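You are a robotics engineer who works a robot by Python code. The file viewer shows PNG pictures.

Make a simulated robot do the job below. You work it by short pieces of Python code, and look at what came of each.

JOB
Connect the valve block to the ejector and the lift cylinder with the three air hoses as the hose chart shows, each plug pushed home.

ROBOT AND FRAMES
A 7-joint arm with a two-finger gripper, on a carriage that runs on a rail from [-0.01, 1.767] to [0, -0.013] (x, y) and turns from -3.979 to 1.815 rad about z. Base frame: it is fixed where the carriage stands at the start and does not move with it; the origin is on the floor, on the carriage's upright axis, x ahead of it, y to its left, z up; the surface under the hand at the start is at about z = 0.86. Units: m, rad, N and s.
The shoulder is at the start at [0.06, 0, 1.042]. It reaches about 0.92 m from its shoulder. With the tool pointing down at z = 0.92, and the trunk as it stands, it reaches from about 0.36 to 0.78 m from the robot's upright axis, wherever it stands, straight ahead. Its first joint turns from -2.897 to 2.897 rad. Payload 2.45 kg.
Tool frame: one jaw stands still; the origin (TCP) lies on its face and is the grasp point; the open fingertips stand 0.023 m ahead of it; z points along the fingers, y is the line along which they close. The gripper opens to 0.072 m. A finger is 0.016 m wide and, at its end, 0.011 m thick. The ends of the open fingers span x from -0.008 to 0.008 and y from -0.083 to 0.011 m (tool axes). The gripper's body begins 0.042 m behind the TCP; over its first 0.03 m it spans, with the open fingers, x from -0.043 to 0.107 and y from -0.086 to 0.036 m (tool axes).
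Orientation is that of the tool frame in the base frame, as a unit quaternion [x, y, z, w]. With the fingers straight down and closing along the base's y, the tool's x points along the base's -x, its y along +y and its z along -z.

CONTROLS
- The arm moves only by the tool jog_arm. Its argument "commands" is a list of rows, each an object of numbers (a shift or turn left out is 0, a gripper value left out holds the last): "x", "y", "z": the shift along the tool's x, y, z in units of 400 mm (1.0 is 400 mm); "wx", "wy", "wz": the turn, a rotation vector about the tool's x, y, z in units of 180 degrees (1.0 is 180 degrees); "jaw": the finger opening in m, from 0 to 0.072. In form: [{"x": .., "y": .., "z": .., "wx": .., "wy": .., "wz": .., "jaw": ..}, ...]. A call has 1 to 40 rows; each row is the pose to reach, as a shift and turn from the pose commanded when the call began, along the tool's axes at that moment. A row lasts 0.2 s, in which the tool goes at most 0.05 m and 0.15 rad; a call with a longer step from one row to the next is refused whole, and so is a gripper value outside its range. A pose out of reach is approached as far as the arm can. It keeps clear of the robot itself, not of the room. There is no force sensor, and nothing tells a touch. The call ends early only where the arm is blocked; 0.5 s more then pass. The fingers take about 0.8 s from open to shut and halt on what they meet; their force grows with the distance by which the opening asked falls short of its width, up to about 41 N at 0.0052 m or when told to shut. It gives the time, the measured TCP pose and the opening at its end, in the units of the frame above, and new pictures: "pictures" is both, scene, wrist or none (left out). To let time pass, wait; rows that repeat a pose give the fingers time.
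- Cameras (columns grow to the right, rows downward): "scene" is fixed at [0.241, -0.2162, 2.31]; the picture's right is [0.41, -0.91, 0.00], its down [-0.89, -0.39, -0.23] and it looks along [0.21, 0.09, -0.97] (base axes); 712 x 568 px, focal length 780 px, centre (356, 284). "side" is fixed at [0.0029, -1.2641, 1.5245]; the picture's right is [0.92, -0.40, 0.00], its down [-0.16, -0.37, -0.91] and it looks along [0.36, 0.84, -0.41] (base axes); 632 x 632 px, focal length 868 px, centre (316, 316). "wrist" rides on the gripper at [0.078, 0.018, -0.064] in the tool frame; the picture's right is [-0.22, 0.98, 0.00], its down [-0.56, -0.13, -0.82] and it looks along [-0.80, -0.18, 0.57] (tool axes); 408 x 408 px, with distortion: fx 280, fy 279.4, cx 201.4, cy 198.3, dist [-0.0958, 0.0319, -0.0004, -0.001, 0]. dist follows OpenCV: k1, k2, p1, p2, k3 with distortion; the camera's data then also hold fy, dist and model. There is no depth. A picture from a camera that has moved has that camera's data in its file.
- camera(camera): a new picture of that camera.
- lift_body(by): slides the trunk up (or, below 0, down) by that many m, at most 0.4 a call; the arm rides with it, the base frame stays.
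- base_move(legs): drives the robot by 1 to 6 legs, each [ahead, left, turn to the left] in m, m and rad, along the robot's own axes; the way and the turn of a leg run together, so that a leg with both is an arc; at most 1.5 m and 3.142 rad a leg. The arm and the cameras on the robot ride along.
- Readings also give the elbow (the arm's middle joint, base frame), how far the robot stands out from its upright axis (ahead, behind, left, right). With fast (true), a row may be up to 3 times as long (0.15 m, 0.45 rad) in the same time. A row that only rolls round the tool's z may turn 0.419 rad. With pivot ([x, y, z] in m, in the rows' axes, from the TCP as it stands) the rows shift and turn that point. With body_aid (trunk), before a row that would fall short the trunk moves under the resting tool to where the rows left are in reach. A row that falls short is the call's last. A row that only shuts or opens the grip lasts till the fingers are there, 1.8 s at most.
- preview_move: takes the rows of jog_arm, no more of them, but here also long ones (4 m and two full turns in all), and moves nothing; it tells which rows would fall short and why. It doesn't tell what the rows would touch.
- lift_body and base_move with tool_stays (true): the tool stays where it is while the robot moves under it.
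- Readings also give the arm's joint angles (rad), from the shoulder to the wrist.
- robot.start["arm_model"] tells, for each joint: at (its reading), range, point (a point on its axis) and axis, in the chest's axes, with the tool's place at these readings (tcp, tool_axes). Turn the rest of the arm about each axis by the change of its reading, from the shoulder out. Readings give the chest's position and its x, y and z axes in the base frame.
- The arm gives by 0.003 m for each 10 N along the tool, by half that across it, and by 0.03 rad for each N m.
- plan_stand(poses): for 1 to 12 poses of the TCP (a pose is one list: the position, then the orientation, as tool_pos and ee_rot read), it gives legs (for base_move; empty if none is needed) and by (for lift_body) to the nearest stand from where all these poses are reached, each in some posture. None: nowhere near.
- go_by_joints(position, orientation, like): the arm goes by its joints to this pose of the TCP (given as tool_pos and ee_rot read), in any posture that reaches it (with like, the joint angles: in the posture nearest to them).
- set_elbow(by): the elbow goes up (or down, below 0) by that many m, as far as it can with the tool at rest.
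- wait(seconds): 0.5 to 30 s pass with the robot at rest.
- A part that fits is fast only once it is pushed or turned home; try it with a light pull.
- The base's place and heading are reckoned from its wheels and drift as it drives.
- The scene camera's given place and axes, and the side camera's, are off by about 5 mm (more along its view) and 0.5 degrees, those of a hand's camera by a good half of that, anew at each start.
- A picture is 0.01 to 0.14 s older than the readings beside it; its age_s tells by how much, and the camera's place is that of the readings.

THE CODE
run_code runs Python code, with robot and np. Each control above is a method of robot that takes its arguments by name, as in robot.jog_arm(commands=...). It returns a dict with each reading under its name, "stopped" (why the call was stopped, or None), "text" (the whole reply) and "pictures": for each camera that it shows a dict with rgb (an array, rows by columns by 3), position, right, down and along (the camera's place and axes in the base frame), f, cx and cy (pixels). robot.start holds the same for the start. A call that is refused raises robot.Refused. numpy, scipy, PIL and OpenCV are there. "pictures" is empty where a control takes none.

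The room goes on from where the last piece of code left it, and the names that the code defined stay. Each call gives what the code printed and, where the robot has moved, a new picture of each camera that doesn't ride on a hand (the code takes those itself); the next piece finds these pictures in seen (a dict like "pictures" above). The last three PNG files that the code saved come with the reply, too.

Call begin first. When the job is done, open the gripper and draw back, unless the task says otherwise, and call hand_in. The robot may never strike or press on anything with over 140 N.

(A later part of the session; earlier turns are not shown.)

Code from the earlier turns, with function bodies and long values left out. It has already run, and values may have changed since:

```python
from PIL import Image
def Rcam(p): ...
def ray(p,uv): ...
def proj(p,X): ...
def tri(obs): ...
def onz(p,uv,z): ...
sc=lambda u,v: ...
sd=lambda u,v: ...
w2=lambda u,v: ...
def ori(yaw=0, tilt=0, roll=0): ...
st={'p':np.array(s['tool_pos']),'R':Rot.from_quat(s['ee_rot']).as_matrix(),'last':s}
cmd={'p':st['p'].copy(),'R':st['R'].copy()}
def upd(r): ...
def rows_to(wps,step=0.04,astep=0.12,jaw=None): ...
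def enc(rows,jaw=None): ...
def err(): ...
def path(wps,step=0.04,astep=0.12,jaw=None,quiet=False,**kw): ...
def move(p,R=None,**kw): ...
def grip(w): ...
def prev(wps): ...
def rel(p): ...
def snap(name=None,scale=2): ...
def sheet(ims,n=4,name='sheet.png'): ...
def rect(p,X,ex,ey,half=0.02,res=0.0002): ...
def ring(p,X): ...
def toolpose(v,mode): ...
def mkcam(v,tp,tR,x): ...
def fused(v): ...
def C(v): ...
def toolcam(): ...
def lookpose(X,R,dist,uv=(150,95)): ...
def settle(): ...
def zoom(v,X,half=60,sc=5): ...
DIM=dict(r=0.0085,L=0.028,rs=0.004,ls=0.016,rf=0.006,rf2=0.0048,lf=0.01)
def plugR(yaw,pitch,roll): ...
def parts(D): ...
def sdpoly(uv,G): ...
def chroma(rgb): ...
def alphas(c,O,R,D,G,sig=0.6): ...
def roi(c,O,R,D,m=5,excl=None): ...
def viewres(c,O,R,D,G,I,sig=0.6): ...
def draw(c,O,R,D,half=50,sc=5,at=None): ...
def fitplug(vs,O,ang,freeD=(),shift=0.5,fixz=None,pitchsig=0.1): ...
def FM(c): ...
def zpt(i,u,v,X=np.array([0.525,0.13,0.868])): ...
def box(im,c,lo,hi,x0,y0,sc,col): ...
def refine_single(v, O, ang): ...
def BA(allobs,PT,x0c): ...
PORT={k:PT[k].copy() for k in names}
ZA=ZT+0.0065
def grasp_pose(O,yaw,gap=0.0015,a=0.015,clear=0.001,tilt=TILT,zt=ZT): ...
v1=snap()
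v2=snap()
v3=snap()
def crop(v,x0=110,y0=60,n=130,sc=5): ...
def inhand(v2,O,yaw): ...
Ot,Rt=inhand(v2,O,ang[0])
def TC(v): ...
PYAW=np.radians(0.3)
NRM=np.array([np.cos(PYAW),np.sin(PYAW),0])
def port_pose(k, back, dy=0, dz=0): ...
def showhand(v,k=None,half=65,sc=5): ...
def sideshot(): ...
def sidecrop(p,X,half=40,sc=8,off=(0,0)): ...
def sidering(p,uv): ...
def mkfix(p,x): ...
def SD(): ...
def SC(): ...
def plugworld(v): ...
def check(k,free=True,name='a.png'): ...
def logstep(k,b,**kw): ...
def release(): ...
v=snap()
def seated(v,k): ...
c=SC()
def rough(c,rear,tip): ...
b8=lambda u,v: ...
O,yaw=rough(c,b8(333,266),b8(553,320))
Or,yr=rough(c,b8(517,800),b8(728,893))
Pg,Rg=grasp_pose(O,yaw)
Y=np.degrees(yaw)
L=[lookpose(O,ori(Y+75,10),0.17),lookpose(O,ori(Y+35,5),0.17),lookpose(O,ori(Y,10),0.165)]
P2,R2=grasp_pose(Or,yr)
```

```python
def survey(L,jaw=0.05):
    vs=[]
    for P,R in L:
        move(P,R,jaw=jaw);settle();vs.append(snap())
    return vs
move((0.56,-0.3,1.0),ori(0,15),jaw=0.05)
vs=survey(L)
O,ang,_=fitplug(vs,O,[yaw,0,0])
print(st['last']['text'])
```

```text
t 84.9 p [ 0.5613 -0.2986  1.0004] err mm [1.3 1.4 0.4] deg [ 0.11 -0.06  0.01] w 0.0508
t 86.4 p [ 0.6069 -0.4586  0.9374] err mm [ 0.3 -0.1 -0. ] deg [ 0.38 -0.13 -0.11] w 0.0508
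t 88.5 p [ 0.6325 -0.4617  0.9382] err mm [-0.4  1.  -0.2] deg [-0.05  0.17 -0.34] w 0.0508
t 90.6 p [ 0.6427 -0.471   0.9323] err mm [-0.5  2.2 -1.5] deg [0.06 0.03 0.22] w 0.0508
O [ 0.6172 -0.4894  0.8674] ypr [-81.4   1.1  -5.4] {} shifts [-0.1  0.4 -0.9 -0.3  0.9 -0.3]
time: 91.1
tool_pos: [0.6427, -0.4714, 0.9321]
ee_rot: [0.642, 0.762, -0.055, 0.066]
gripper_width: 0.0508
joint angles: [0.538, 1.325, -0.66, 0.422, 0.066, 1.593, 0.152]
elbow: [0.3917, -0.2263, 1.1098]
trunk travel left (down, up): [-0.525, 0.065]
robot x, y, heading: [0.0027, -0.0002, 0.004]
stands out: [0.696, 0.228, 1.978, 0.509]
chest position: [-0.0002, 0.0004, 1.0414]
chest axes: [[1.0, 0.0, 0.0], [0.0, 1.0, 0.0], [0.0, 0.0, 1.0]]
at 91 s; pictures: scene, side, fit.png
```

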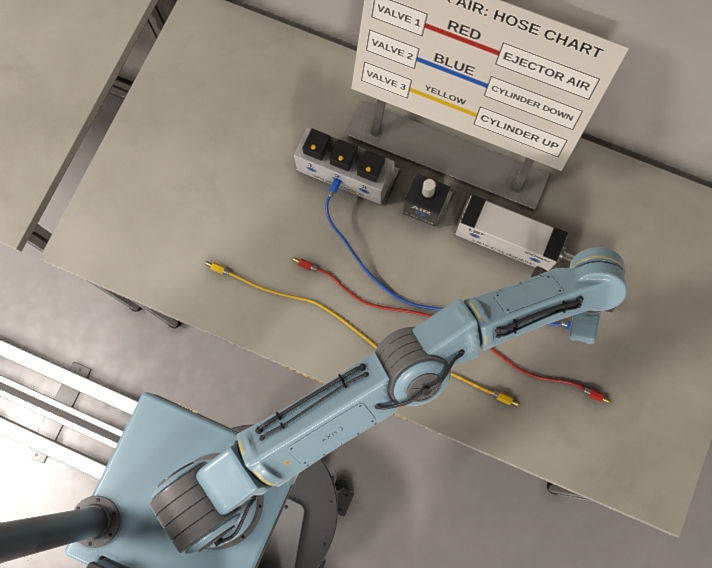

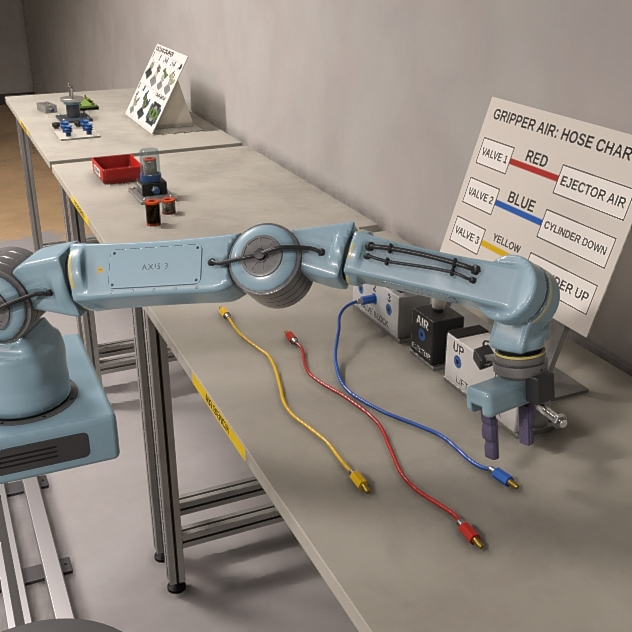

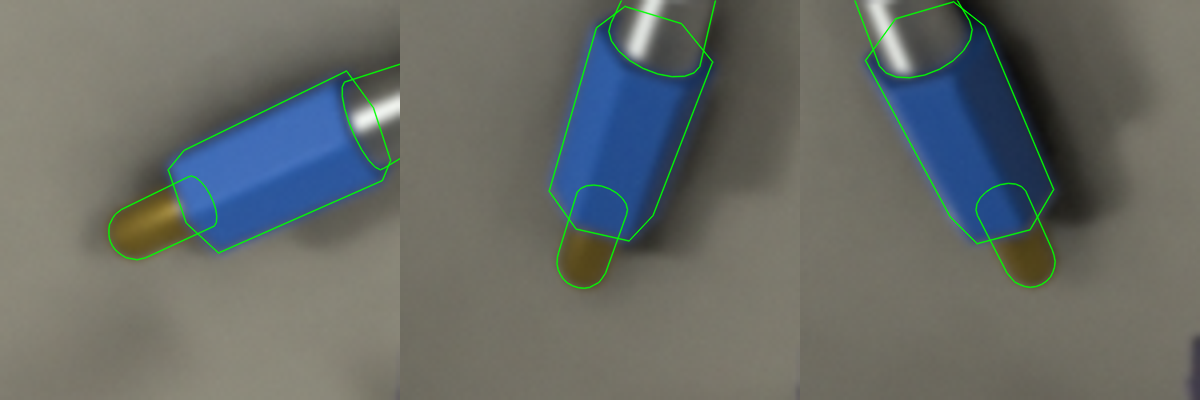

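```python
def hover(O,ang,jaw=0.032,**kw):
    global Pg,Rg
    Pg,Rg=grasp_pose(O,ang[0],**kw)
    move(Pg+[0,0,0.045],Rg,jaw=jaw);move(Pg+[0,0,0.018],Rg,step=0.02);settle();v=snap()
    print('pose vs cmd',[((toolpose(v,m)[0]-cmd['p'])*1e3).round(1) for m in('meas','cam')])
    Image.fromarray(draw(C(v),O,plugR(*ang),DIM,80,5)).save('a.png');return v
v=hover(O,ang,zt=0.8603)
```

```text
t 91.9 p [ 0.6238 -0.4685  0.9297] err mm [ 0.7 -0.2 -0.9] deg [0.08 0.1  0.2 ] w 0.0324
t 92.6 p [ 0.6229 -0.4683  0.902 ] err mm [-0.2 -0.  -1.6] deg [0.16 0.18 0.11] w 0.0324
pose vs cmd [array([-0.1,  0.1, -1.3]), array([ 1.5, -0.6, -3.7])]
at 93 s; pictures: scene, side, a.png
```

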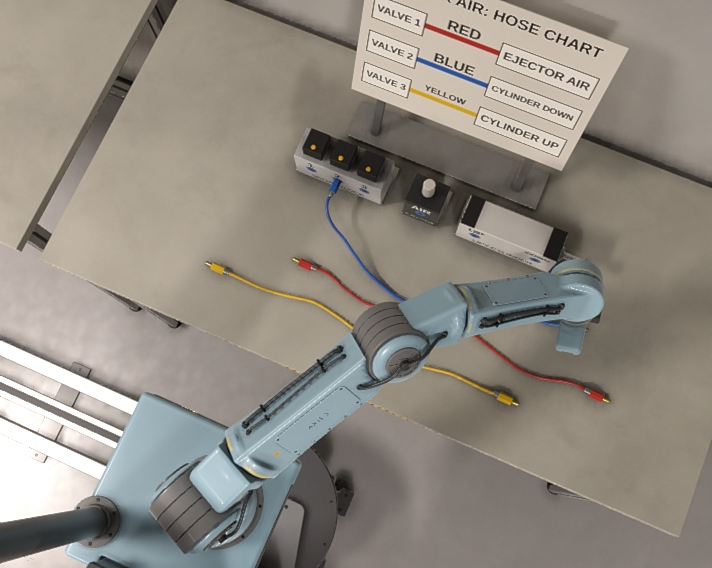

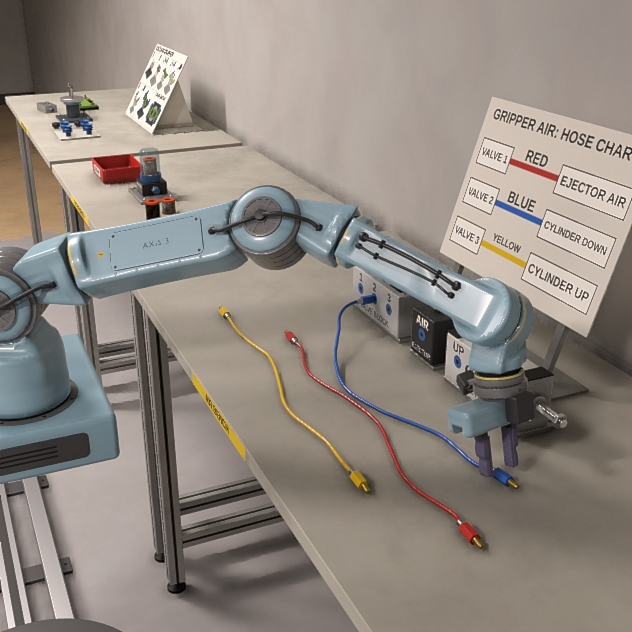

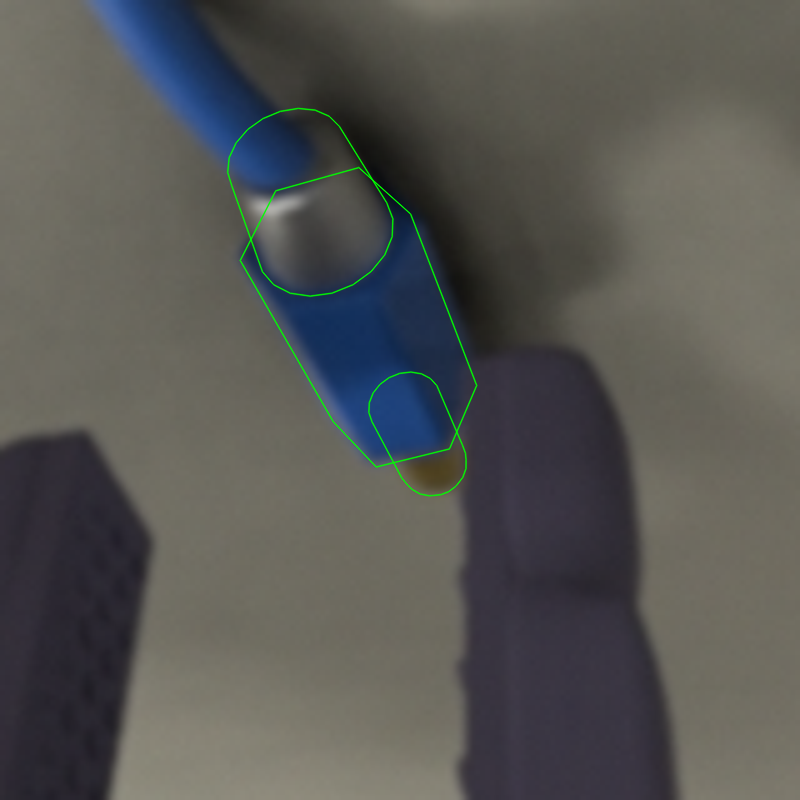

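```python
def take(dz=0.0):
    global Ot,Rt,v1,v2,v3
    move(Pg+[0,0,dz],Rg,step=0.008);settle();v1=snap()
    print('pose vs cmd',[((toolpose(v1,m)[0]-cmd['p'])*1e3).round(1) for m in('meas','cam')])
    grip(0.019);grip(0.0);settle();v2=snap()
    Ot,Rt=inhand(v2,O,ang[0]);print('Ot',Ot,Rt[:,0])
    move(Pg+[0,0,0.03],Rg,step=0.015);settle();v3=snap()
    sheet([draw(C(v1),O,plugR(*ang),DIM,65,5),showhand(v2),showhand(v3)],3,'a.png')
take(0.0008)
```

```text
t 94.0 p [ 0.6239 -0.469   0.8847] err mm [ 0.8 -0.7 -1.7] deg [0.16 0.18 0.11] w 0.0324
pose vs cmd [array([-0.6, -0.1, -0.2]), array([ 0.8, -0.3, -1.7])]
w 0.019 err [-0.5 -0.1 -0.1] [0.16 0.18 0.11] None
w 0.0143 err [-0.6 -0.1 -0.2] [0.16 0.18 0.11] None
Ot [-0.0145 -0.0072  0.0228] [-0.9665  0.      0.2568]
t 97.3 p [ 0.6229 -0.4676  0.9147] err mm [-0.2  0.7 -0.9] deg [0.16 0.18 0.11] w 0.0143
at 98 s; pictures: scene, side, a.png
```

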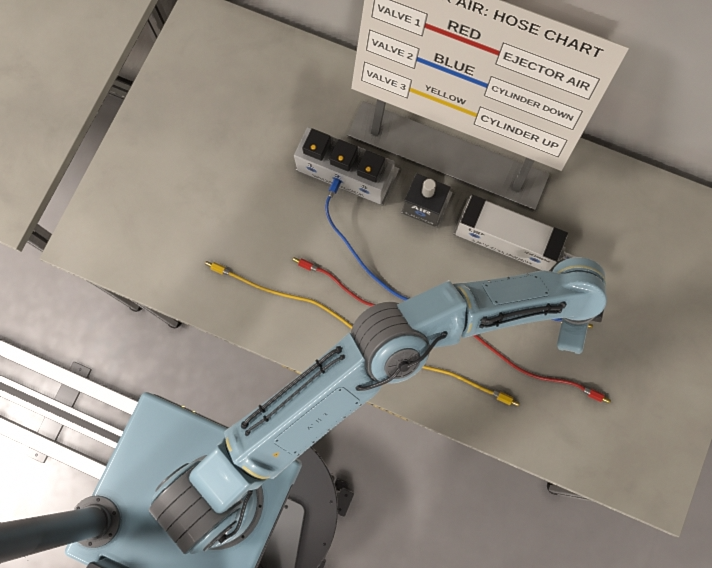

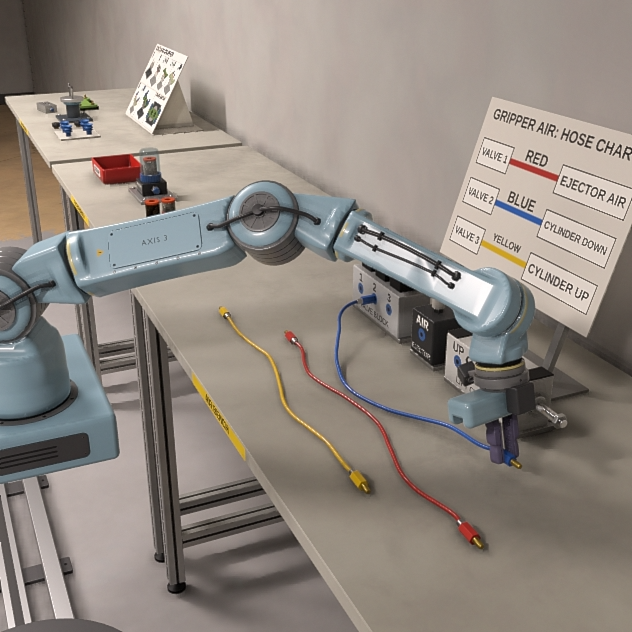

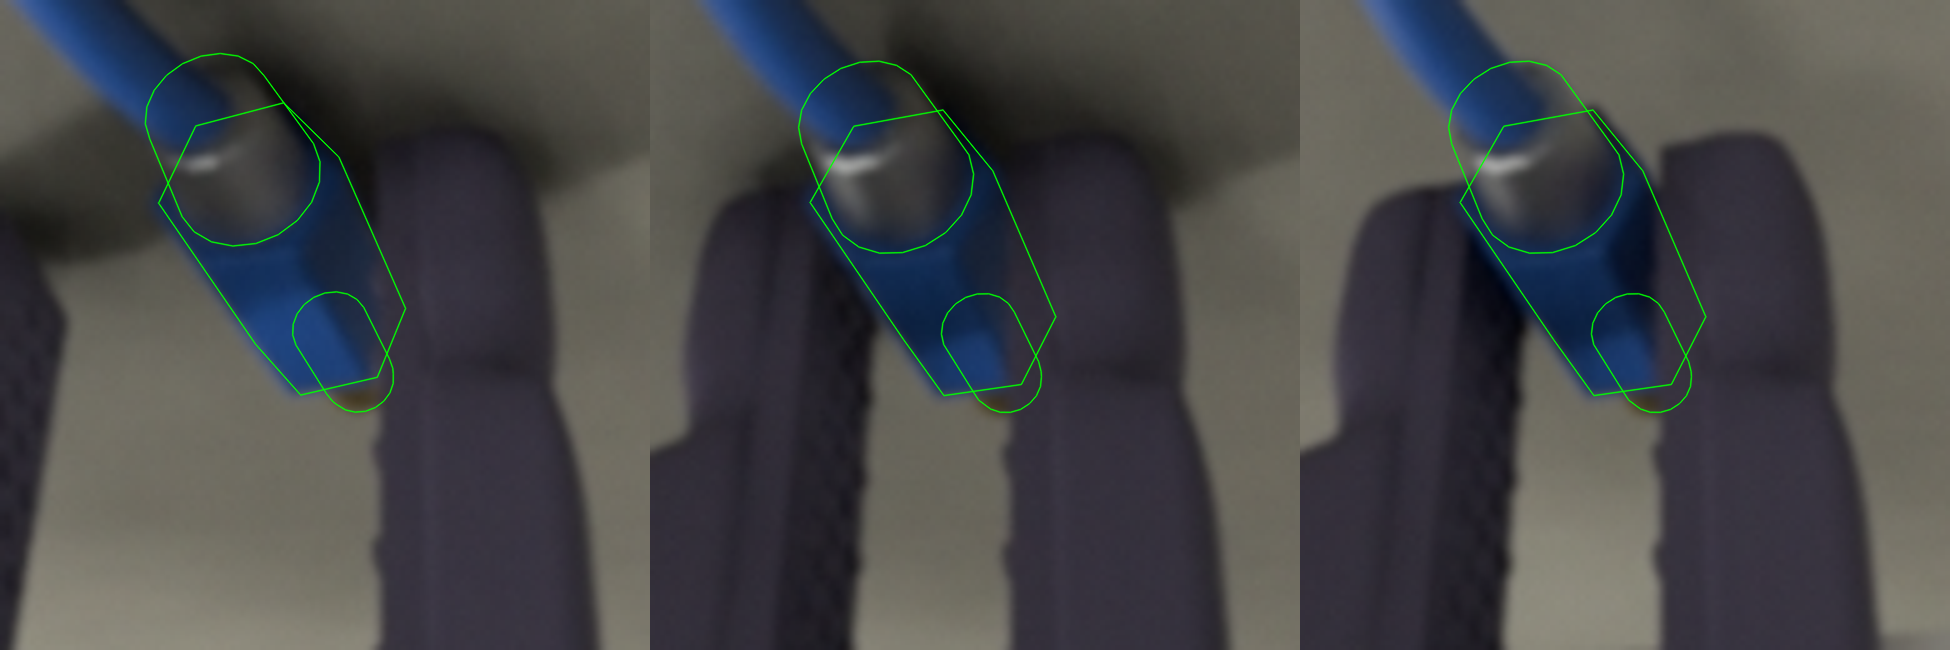

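```python
P,R=port_pose('DOWN',0.035)
path([(np.array([0.615,-0.42,0.94]),ori(-45,15)),(P+[-0.02,0,0.004],R),(P,R)],step=0.025,astep=0.1)
move(*port_pose('DOWN',0.0185),step=0.008);v=check('DOWN')
print([((toolpose(v,m)[0]-cmd['p'])*1e3).round(1) for m in('meas','cam')])
```

```text
t 101.4 p [ 0.6371 -0.3512  0.9313] err mm [0.5 0.9 0.6] deg [-0.04 -0.18  0.04] w 0.0143
t 102.3 p [ 0.6523 -0.351   0.9298] err mm [-0.8  1.1 -0.9] deg [-0.04 -0.18  0.04] w 0.0143
face-port mm [-19.1   0.2  -0.1] tip-port [-3.6  0.3 -0.1] dir [1.     0.0057 0.002 ] vs cmd [-0.7  0.3 -0.2] w 0.0143
[array([-0.9,  1.1, -1. ]), array([-1.1, -0.2,  0.5])]
at 103 s; pictures: scene, side, a.png
```

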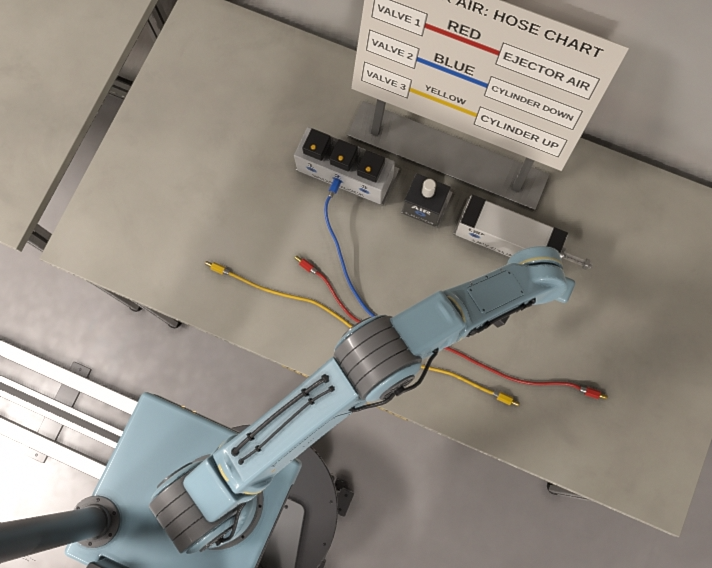

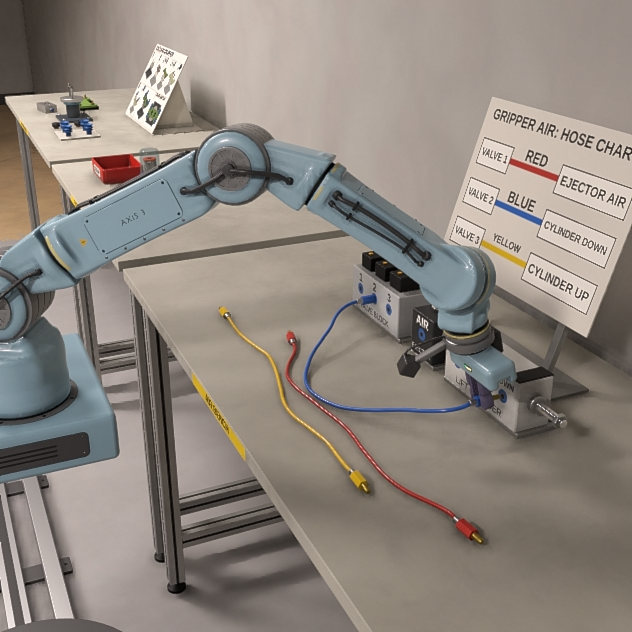

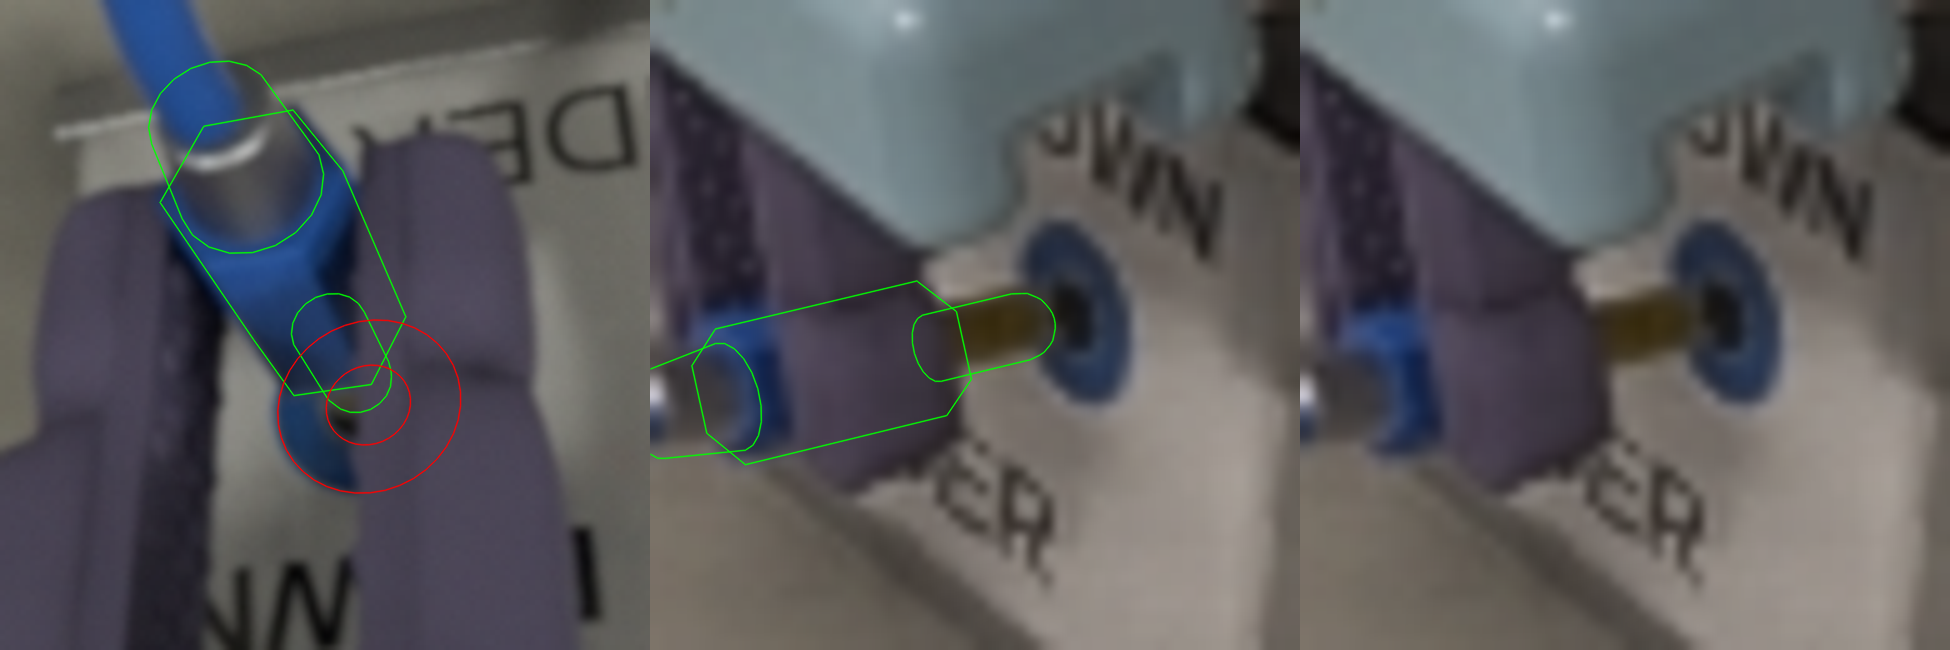

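```python
def push(k,bs=(0.012,0.007,0.003,0.001,-0.001,-0.003),**kw):
    for b in bs:
        v=logstep(k,b,**kw);lag=-b-(plugworld(v)[0]-PORT[k])@NRM
        if b>0.005 and lag>0.003: print('early resistance');return False
    return True
push('DOWN');v=check('DOWN',False)
```

```text
cmd -12.0 face [-12.   -0.1  -0.9] rot [-0.02 -0.12  0.01] w 0.0143
cmd -7.0 face [-8.4  0.1 -0.3] rot [-0.02  0.14 -0.05] w 0.0143
cmd -3.0 face [-4.   0.5 -1.2] rot [ 0.05  0.15 -0.1 ] w 0.0143
cmd -1.0 face [-5.   0.9 -0.6] rot [ 0.09  0.28 -0.11] w 0.0143
cmd 1.0 face [-2.9 -0.8 -1. ] rot [ 0.05  0.38 -0.06] w 0.0143
cmd 3.0 face [-1.  -0.6 -0.7] rot [-0.    0.33 -0.13] w 0.0143
face-port mm [-1.  -0.6 -0.8] tip-port [14.5 -0.6 -0.9] dir [ 1.      0.0029 -0.0057] vs cmd [-3.8 -0.6 -0.7] w 0.0143
at 111 s; pictures: scene, side, a.png
```

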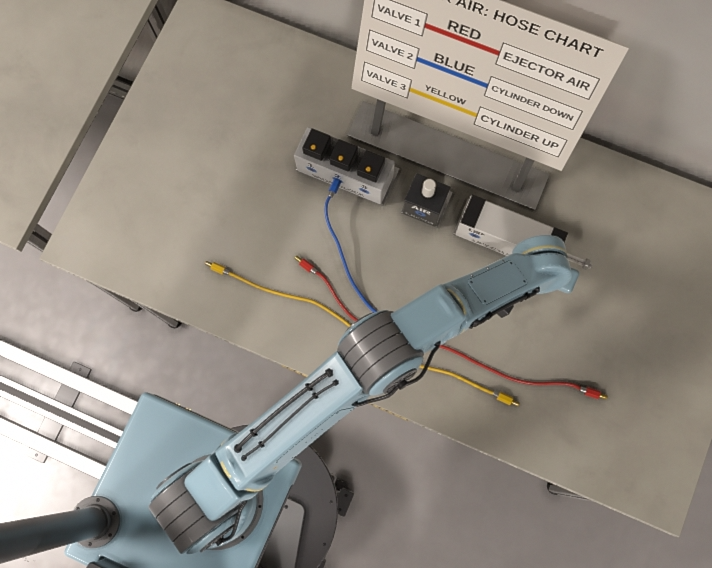

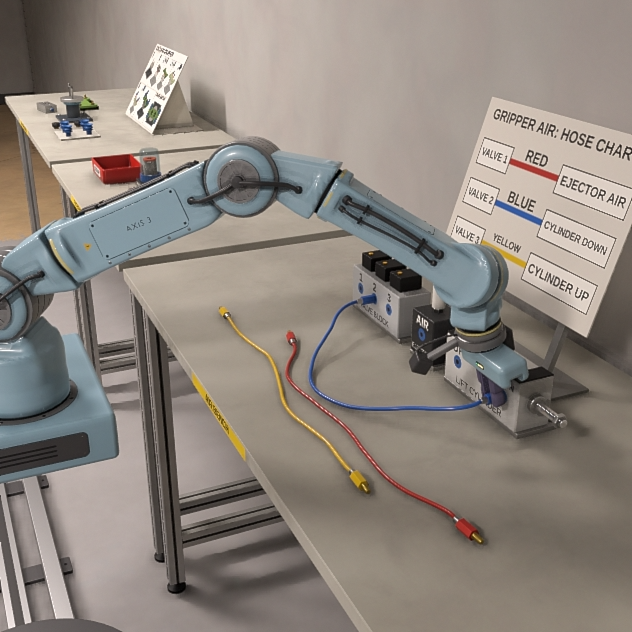

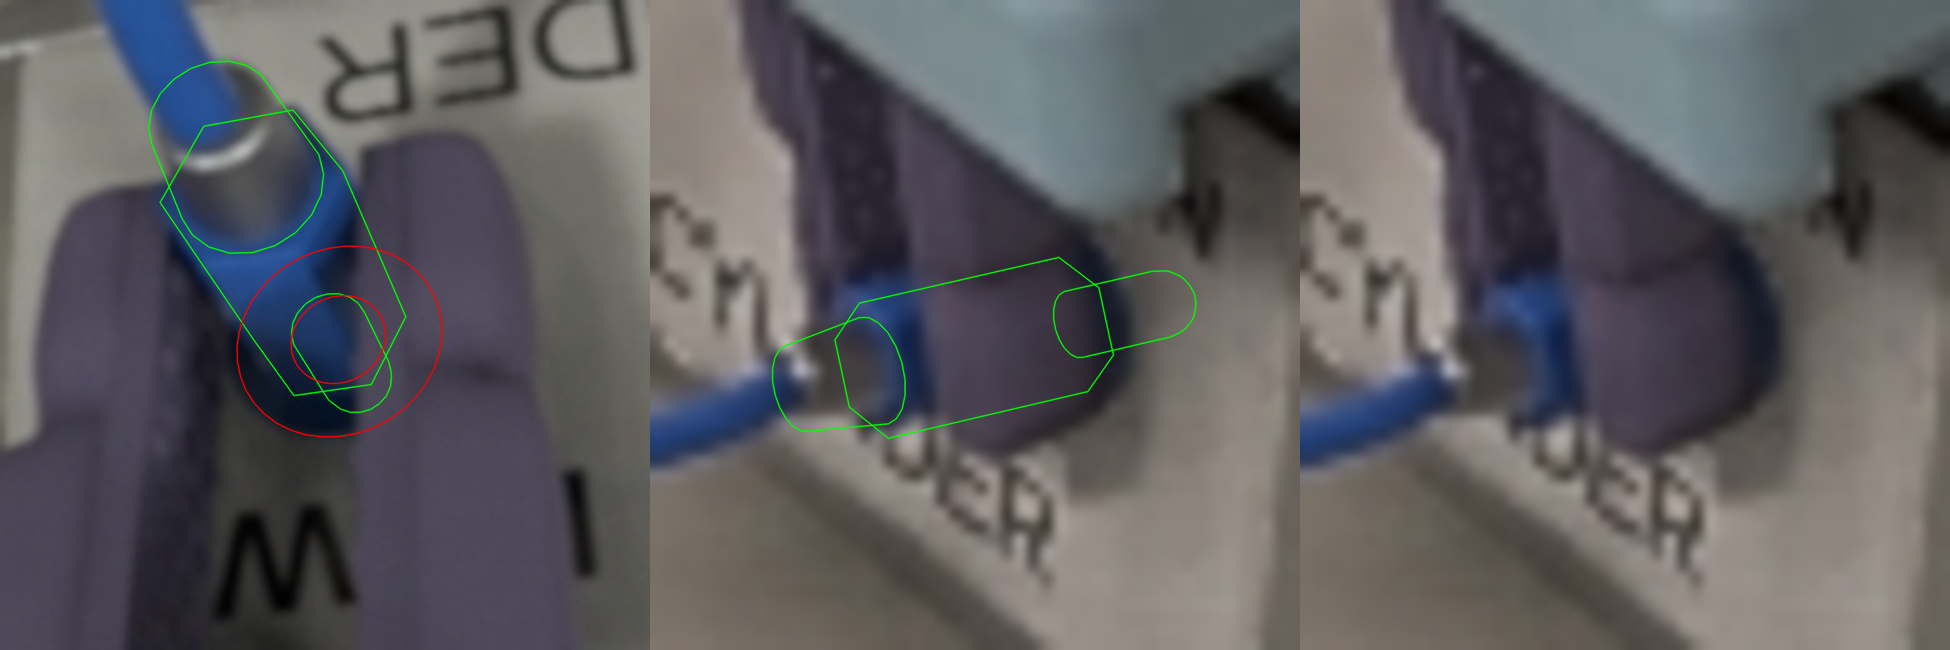

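```python
for b in(-0.0045,0.0,0.0028,0.0): v=logstep('DOWN',b)
v=check('DOWN',False)
```

```text
cmd 4.5 face [ 2.6 -0.3 -0.1] rot [ 0.05  0.35 -0.04] w 0.0143
cmd -0.0 face [ 2.3  0.1 -0.2] rot [-0.17 -0.18  0.05] w 0.0143
cmd -2.8 face [ 0.7  1.4 -1. ] rot [-0.23 -0.57  0.16] w 0.0143
cmd -0.0 face [ 0.7  0.  -0.7] rot [-0.16 -0.26  0.  ] w 0.0143
face-port mm [ 0.7  0.  -0.7] tip-port [16.2  0.1 -0.7] dir [1.     0.0052 0.0045] vs cmd [ 0.6  0.1 -0.8] w 0.0143
at 116 s; pictures: scene, side, a.png
```

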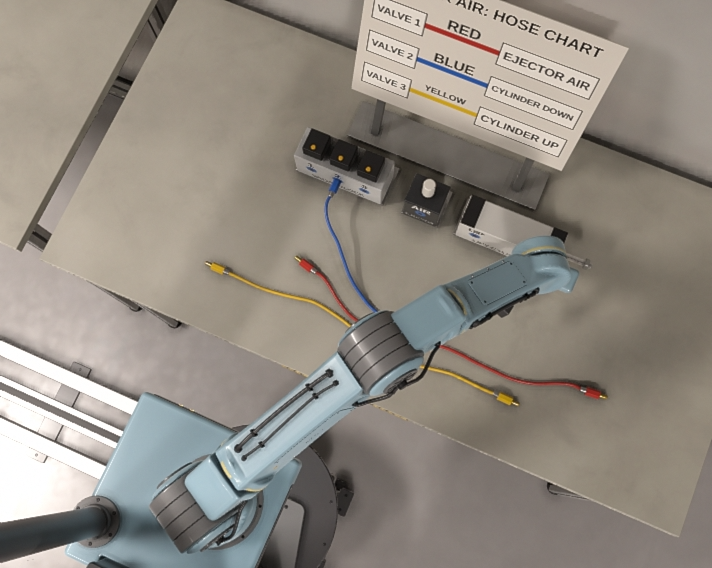

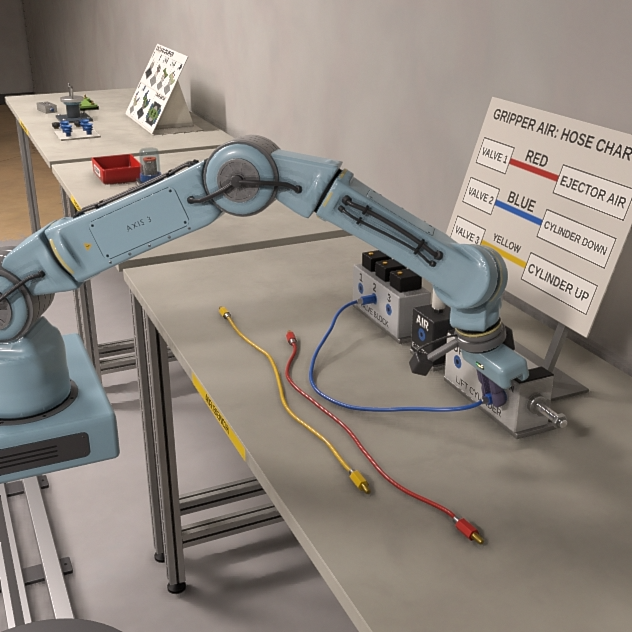

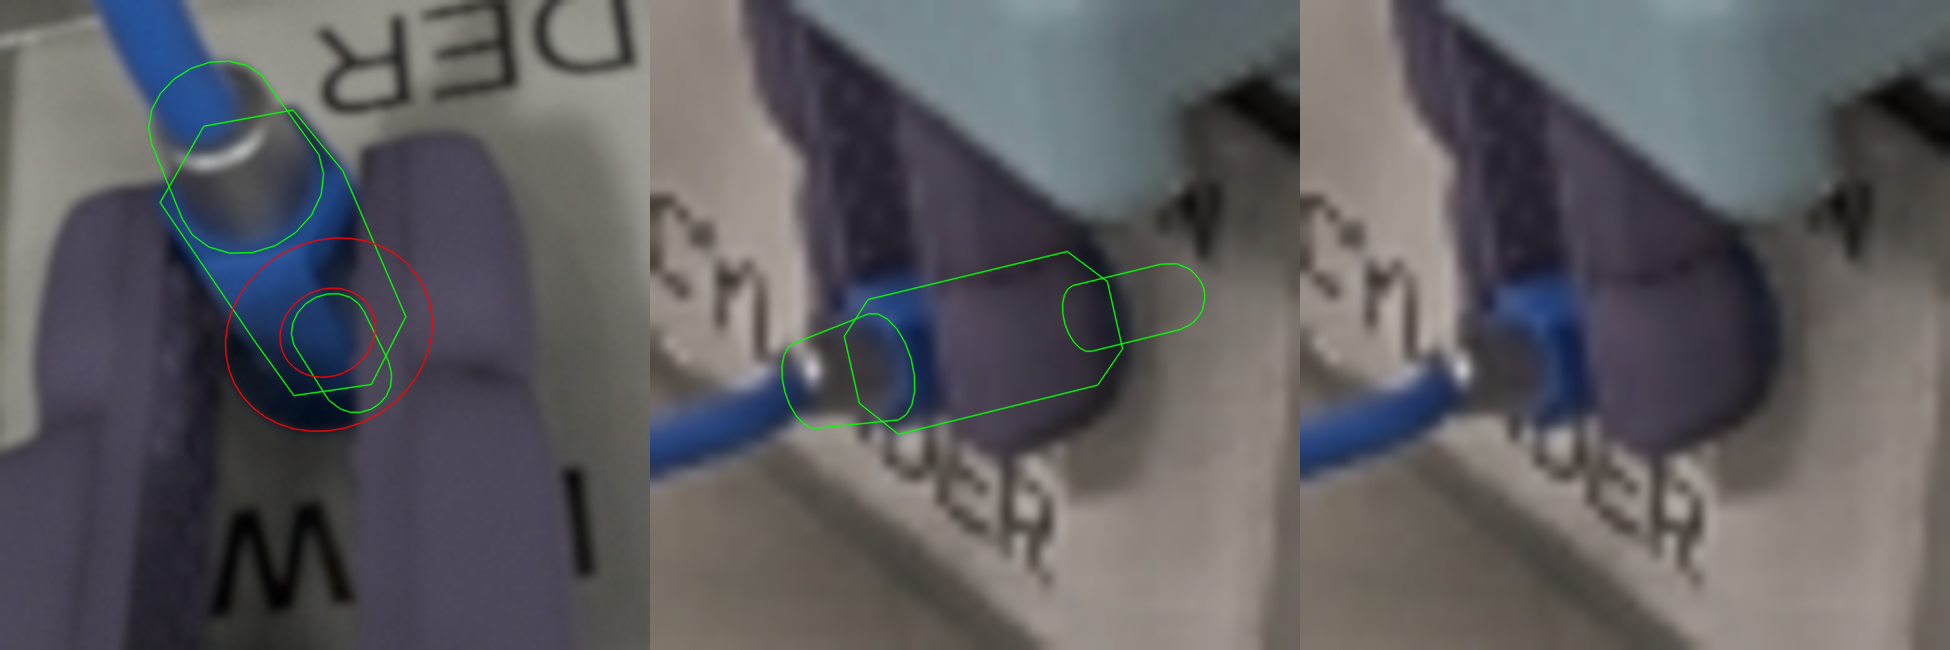

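```python
move(*port_pose('DOWN',-0.001),quiet=True)
release();settle();v=snap()
c=SD();sheet([seated(v,'DOWN'),draw(c,PORT['DOWN']+NRM*0.0005,plugR(PYAW,0,0),DIM,25,12)],2,'a.png')
c=SC()
def gridcrop(c,x0,y0,n=120,sc=8,name='b.png'):
    Image.fromarray(c['rgb']).crop((x0,y0,x0+n,y0+n)).resize((n*sc,n*sc),Image.BICUBIC).save(name)
    return lambda u,v:(x0+u/sc-.5,y0+v/sc-.5)
g8=gridcrop(c,250,210)
print('edge',onz(c,(45,258),0.86),onz(c,(678,535),0.86))
```

```text
w 0.0265 err [ 0.4  0.7 -1. ] [-0.04 -0.18  0.04] None
t 118.3 p [ 0.6646 -0.348   0.9586] err mm [-0.3 -0.  -1.1] deg [-0.04 -0.18  0.04] w 0.0265
t 119.1 p [ 0.6302 -0.3473  0.9899] err mm [0.3 0.7 0.2] deg [-0.04 -0.3   0.04] w 0.0265
edge [0.3343 0.5036 0.86  ] [ 0.338  -0.7765  0.86  ]
at 120 s; pictures: scene, side, a.png, b.png
```

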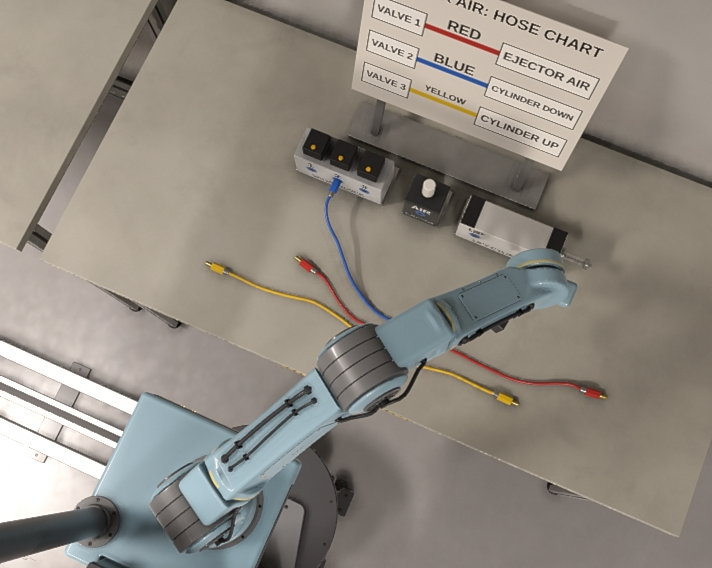

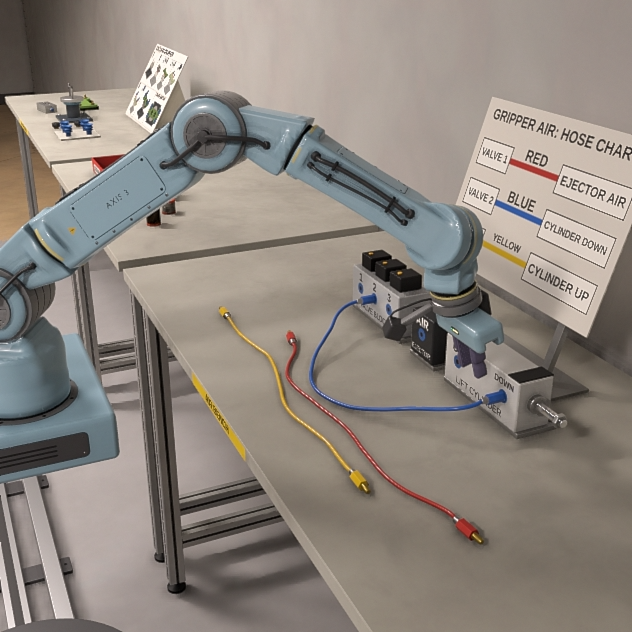

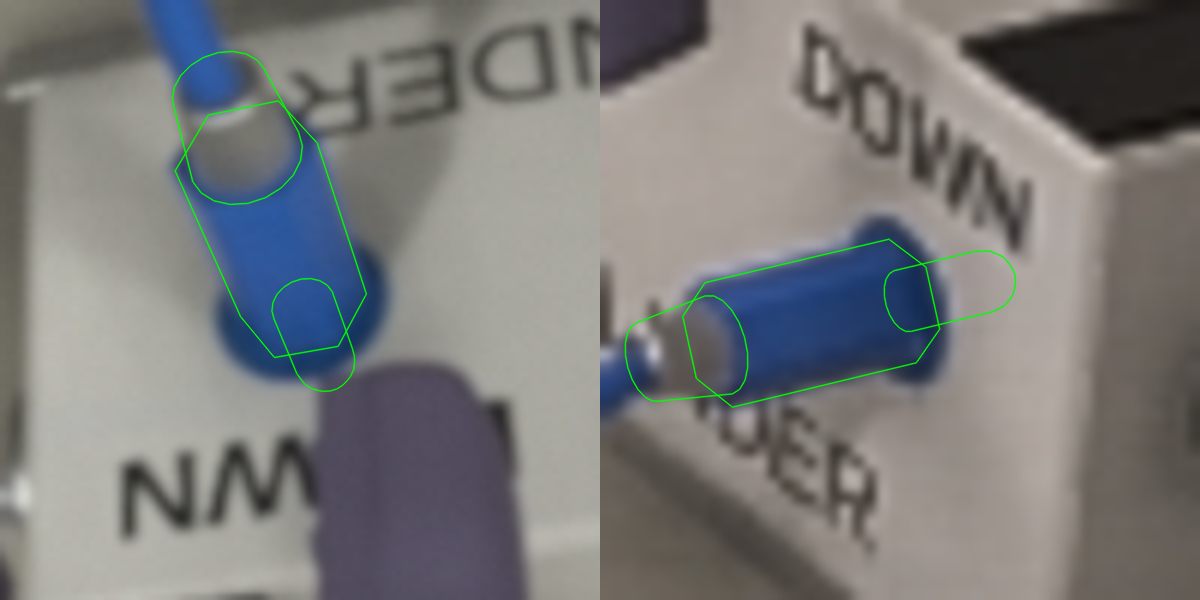

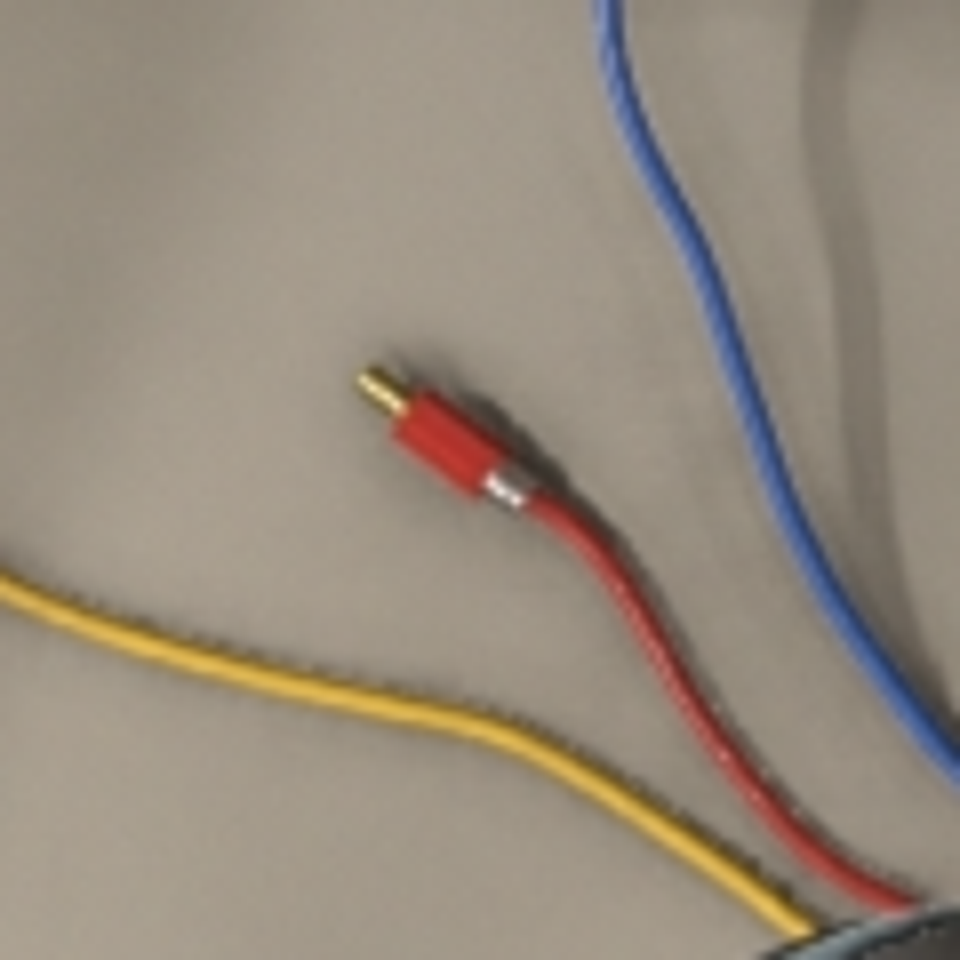

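```python
O,yaw=rough(c,g8(530,500),g8(358,372));Y=np.degrees(yaw);print(O,Y)
L=[lookpose(O,ori(Y-75,0),0.175),lookpose(O,ori(Y-30,-15),0.175),lookpose(O,ori(Y+15,-10),0.175)]
print([l[0] for l in L])
move((0.56,-0.1,1.0),ori(0,5),jaw=0.04)
vs=survey(L,jaw=0.04)
O,ang,_=fitplug(vs,O,[yaw,0,0])
v=hover(O,ang,jaw=0.028)
```

```text
[0.5257 0.0458 0.8665] 76.42733677581795
[array([0.5208, 0.076 , 0.9429]), array([0.5146, 0.0781, 0.9414]), array([0.4953, 0.0542, 0.9425])]
t 121.4 p [ 0.5595 -0.0982  0.9998] err mm [-0.5  1.8 -0.2] deg [ 0.35 -0.04 -0.1 ] w 0.0405
t 122.8 p [0.5199 0.0754 0.9426] err mm [-0.9 -0.6 -0.3] deg [ 0.12 -0.11  0.06] w 0.0405
t 125.0 p [0.5152 0.0792 0.9415] err mm [0.6 1.1 0.1] deg [0.12 0.18 0.11] w 0.0405
t 127.2 p [0.4941 0.0551 0.9431] err mm [-1.2  0.9  0.6] deg [ 0.02 -0.12 -0.03] w 0.0405
O [0.5255 0.046  0.8663] ypr [75.3 -0.8  1.3] {} shifts [ 0.2  1.2  0.3  0.1  1.  -0.8]
t 129.2 p [0.5129 0.0294 0.9312] err mm [1.2 0.5 0.9] deg [ 0.08  0.01 -0.35] w 0.0285
t 130.1 p [0.5124 0.0311 0.9043] err mm [0.7 2.2 1. ] deg [-0.01 -0.06 -0.36] w 0.0285
pose vs cmd [array([0.8, 2.1, 1. ]), array([-0.8,  1.1,  0.2])]
at 131 s; pictures: scene, side, fit.png, a.png
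```

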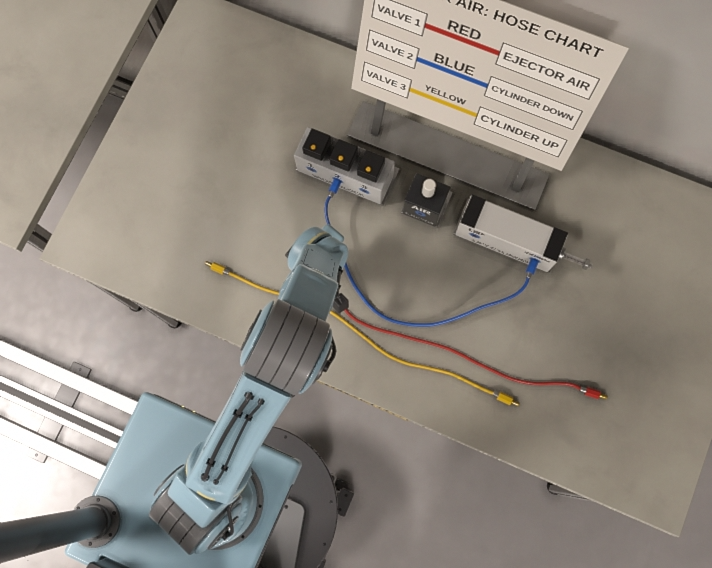

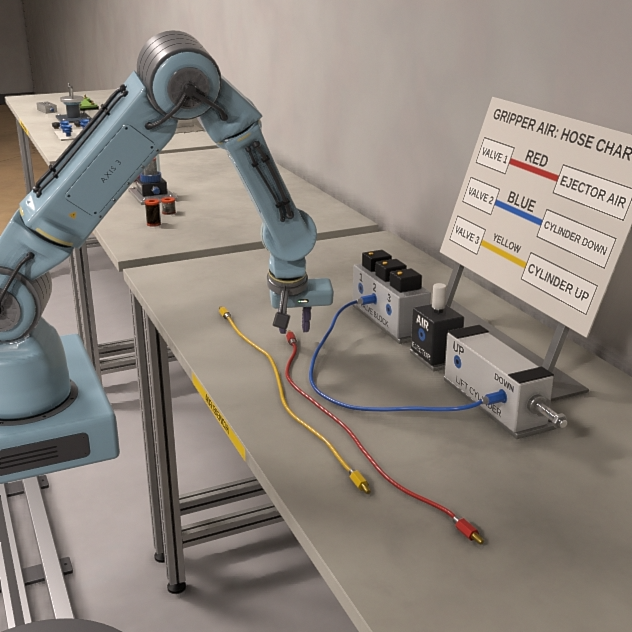

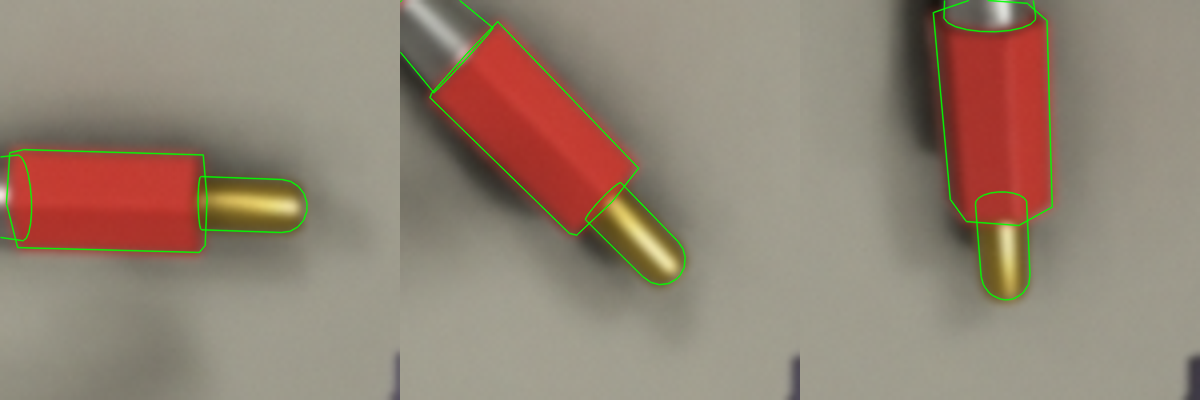

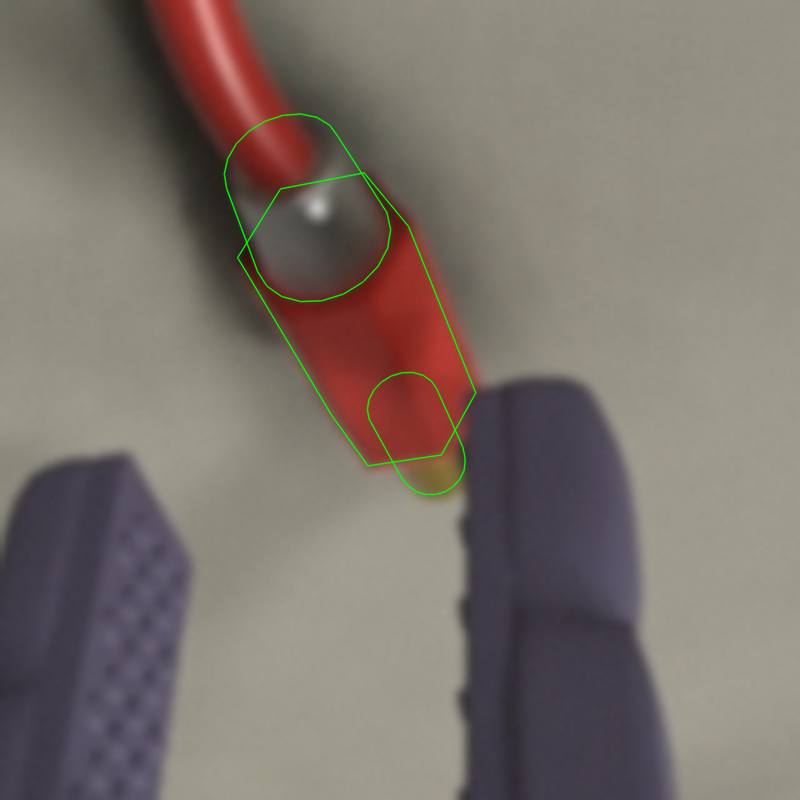

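```python
take(0.0)
```

```text
t 131.5 p [0.5114 0.0286 0.8854] err mm [-0.3 -0.3  0.1] deg [-0.01 -0.06 -0.36] w 0.0285
pose vs cmd [array([-0.4, -0.3,  0.3]), array([-1.2, -0.4, -0.1])]
w 0.0198 err [-0.4 -0.3  0.4] [ 0.17  0.03 -0.02] None
w 0.0148 err [-0.4 -0.2  0.4] [ 0.17  0.03 -0.02] None
Ot [-0.014  -0.0074  0.0239] [-0.9656  0.      0.2599]
t 134.9 p [0.5115 0.0294 0.9163] err mm [-0.2  0.5  1. ] deg [ 0.07 -0.06  0.13] w 0.0148
at 135 s; pictures: scene, side, a.png
```

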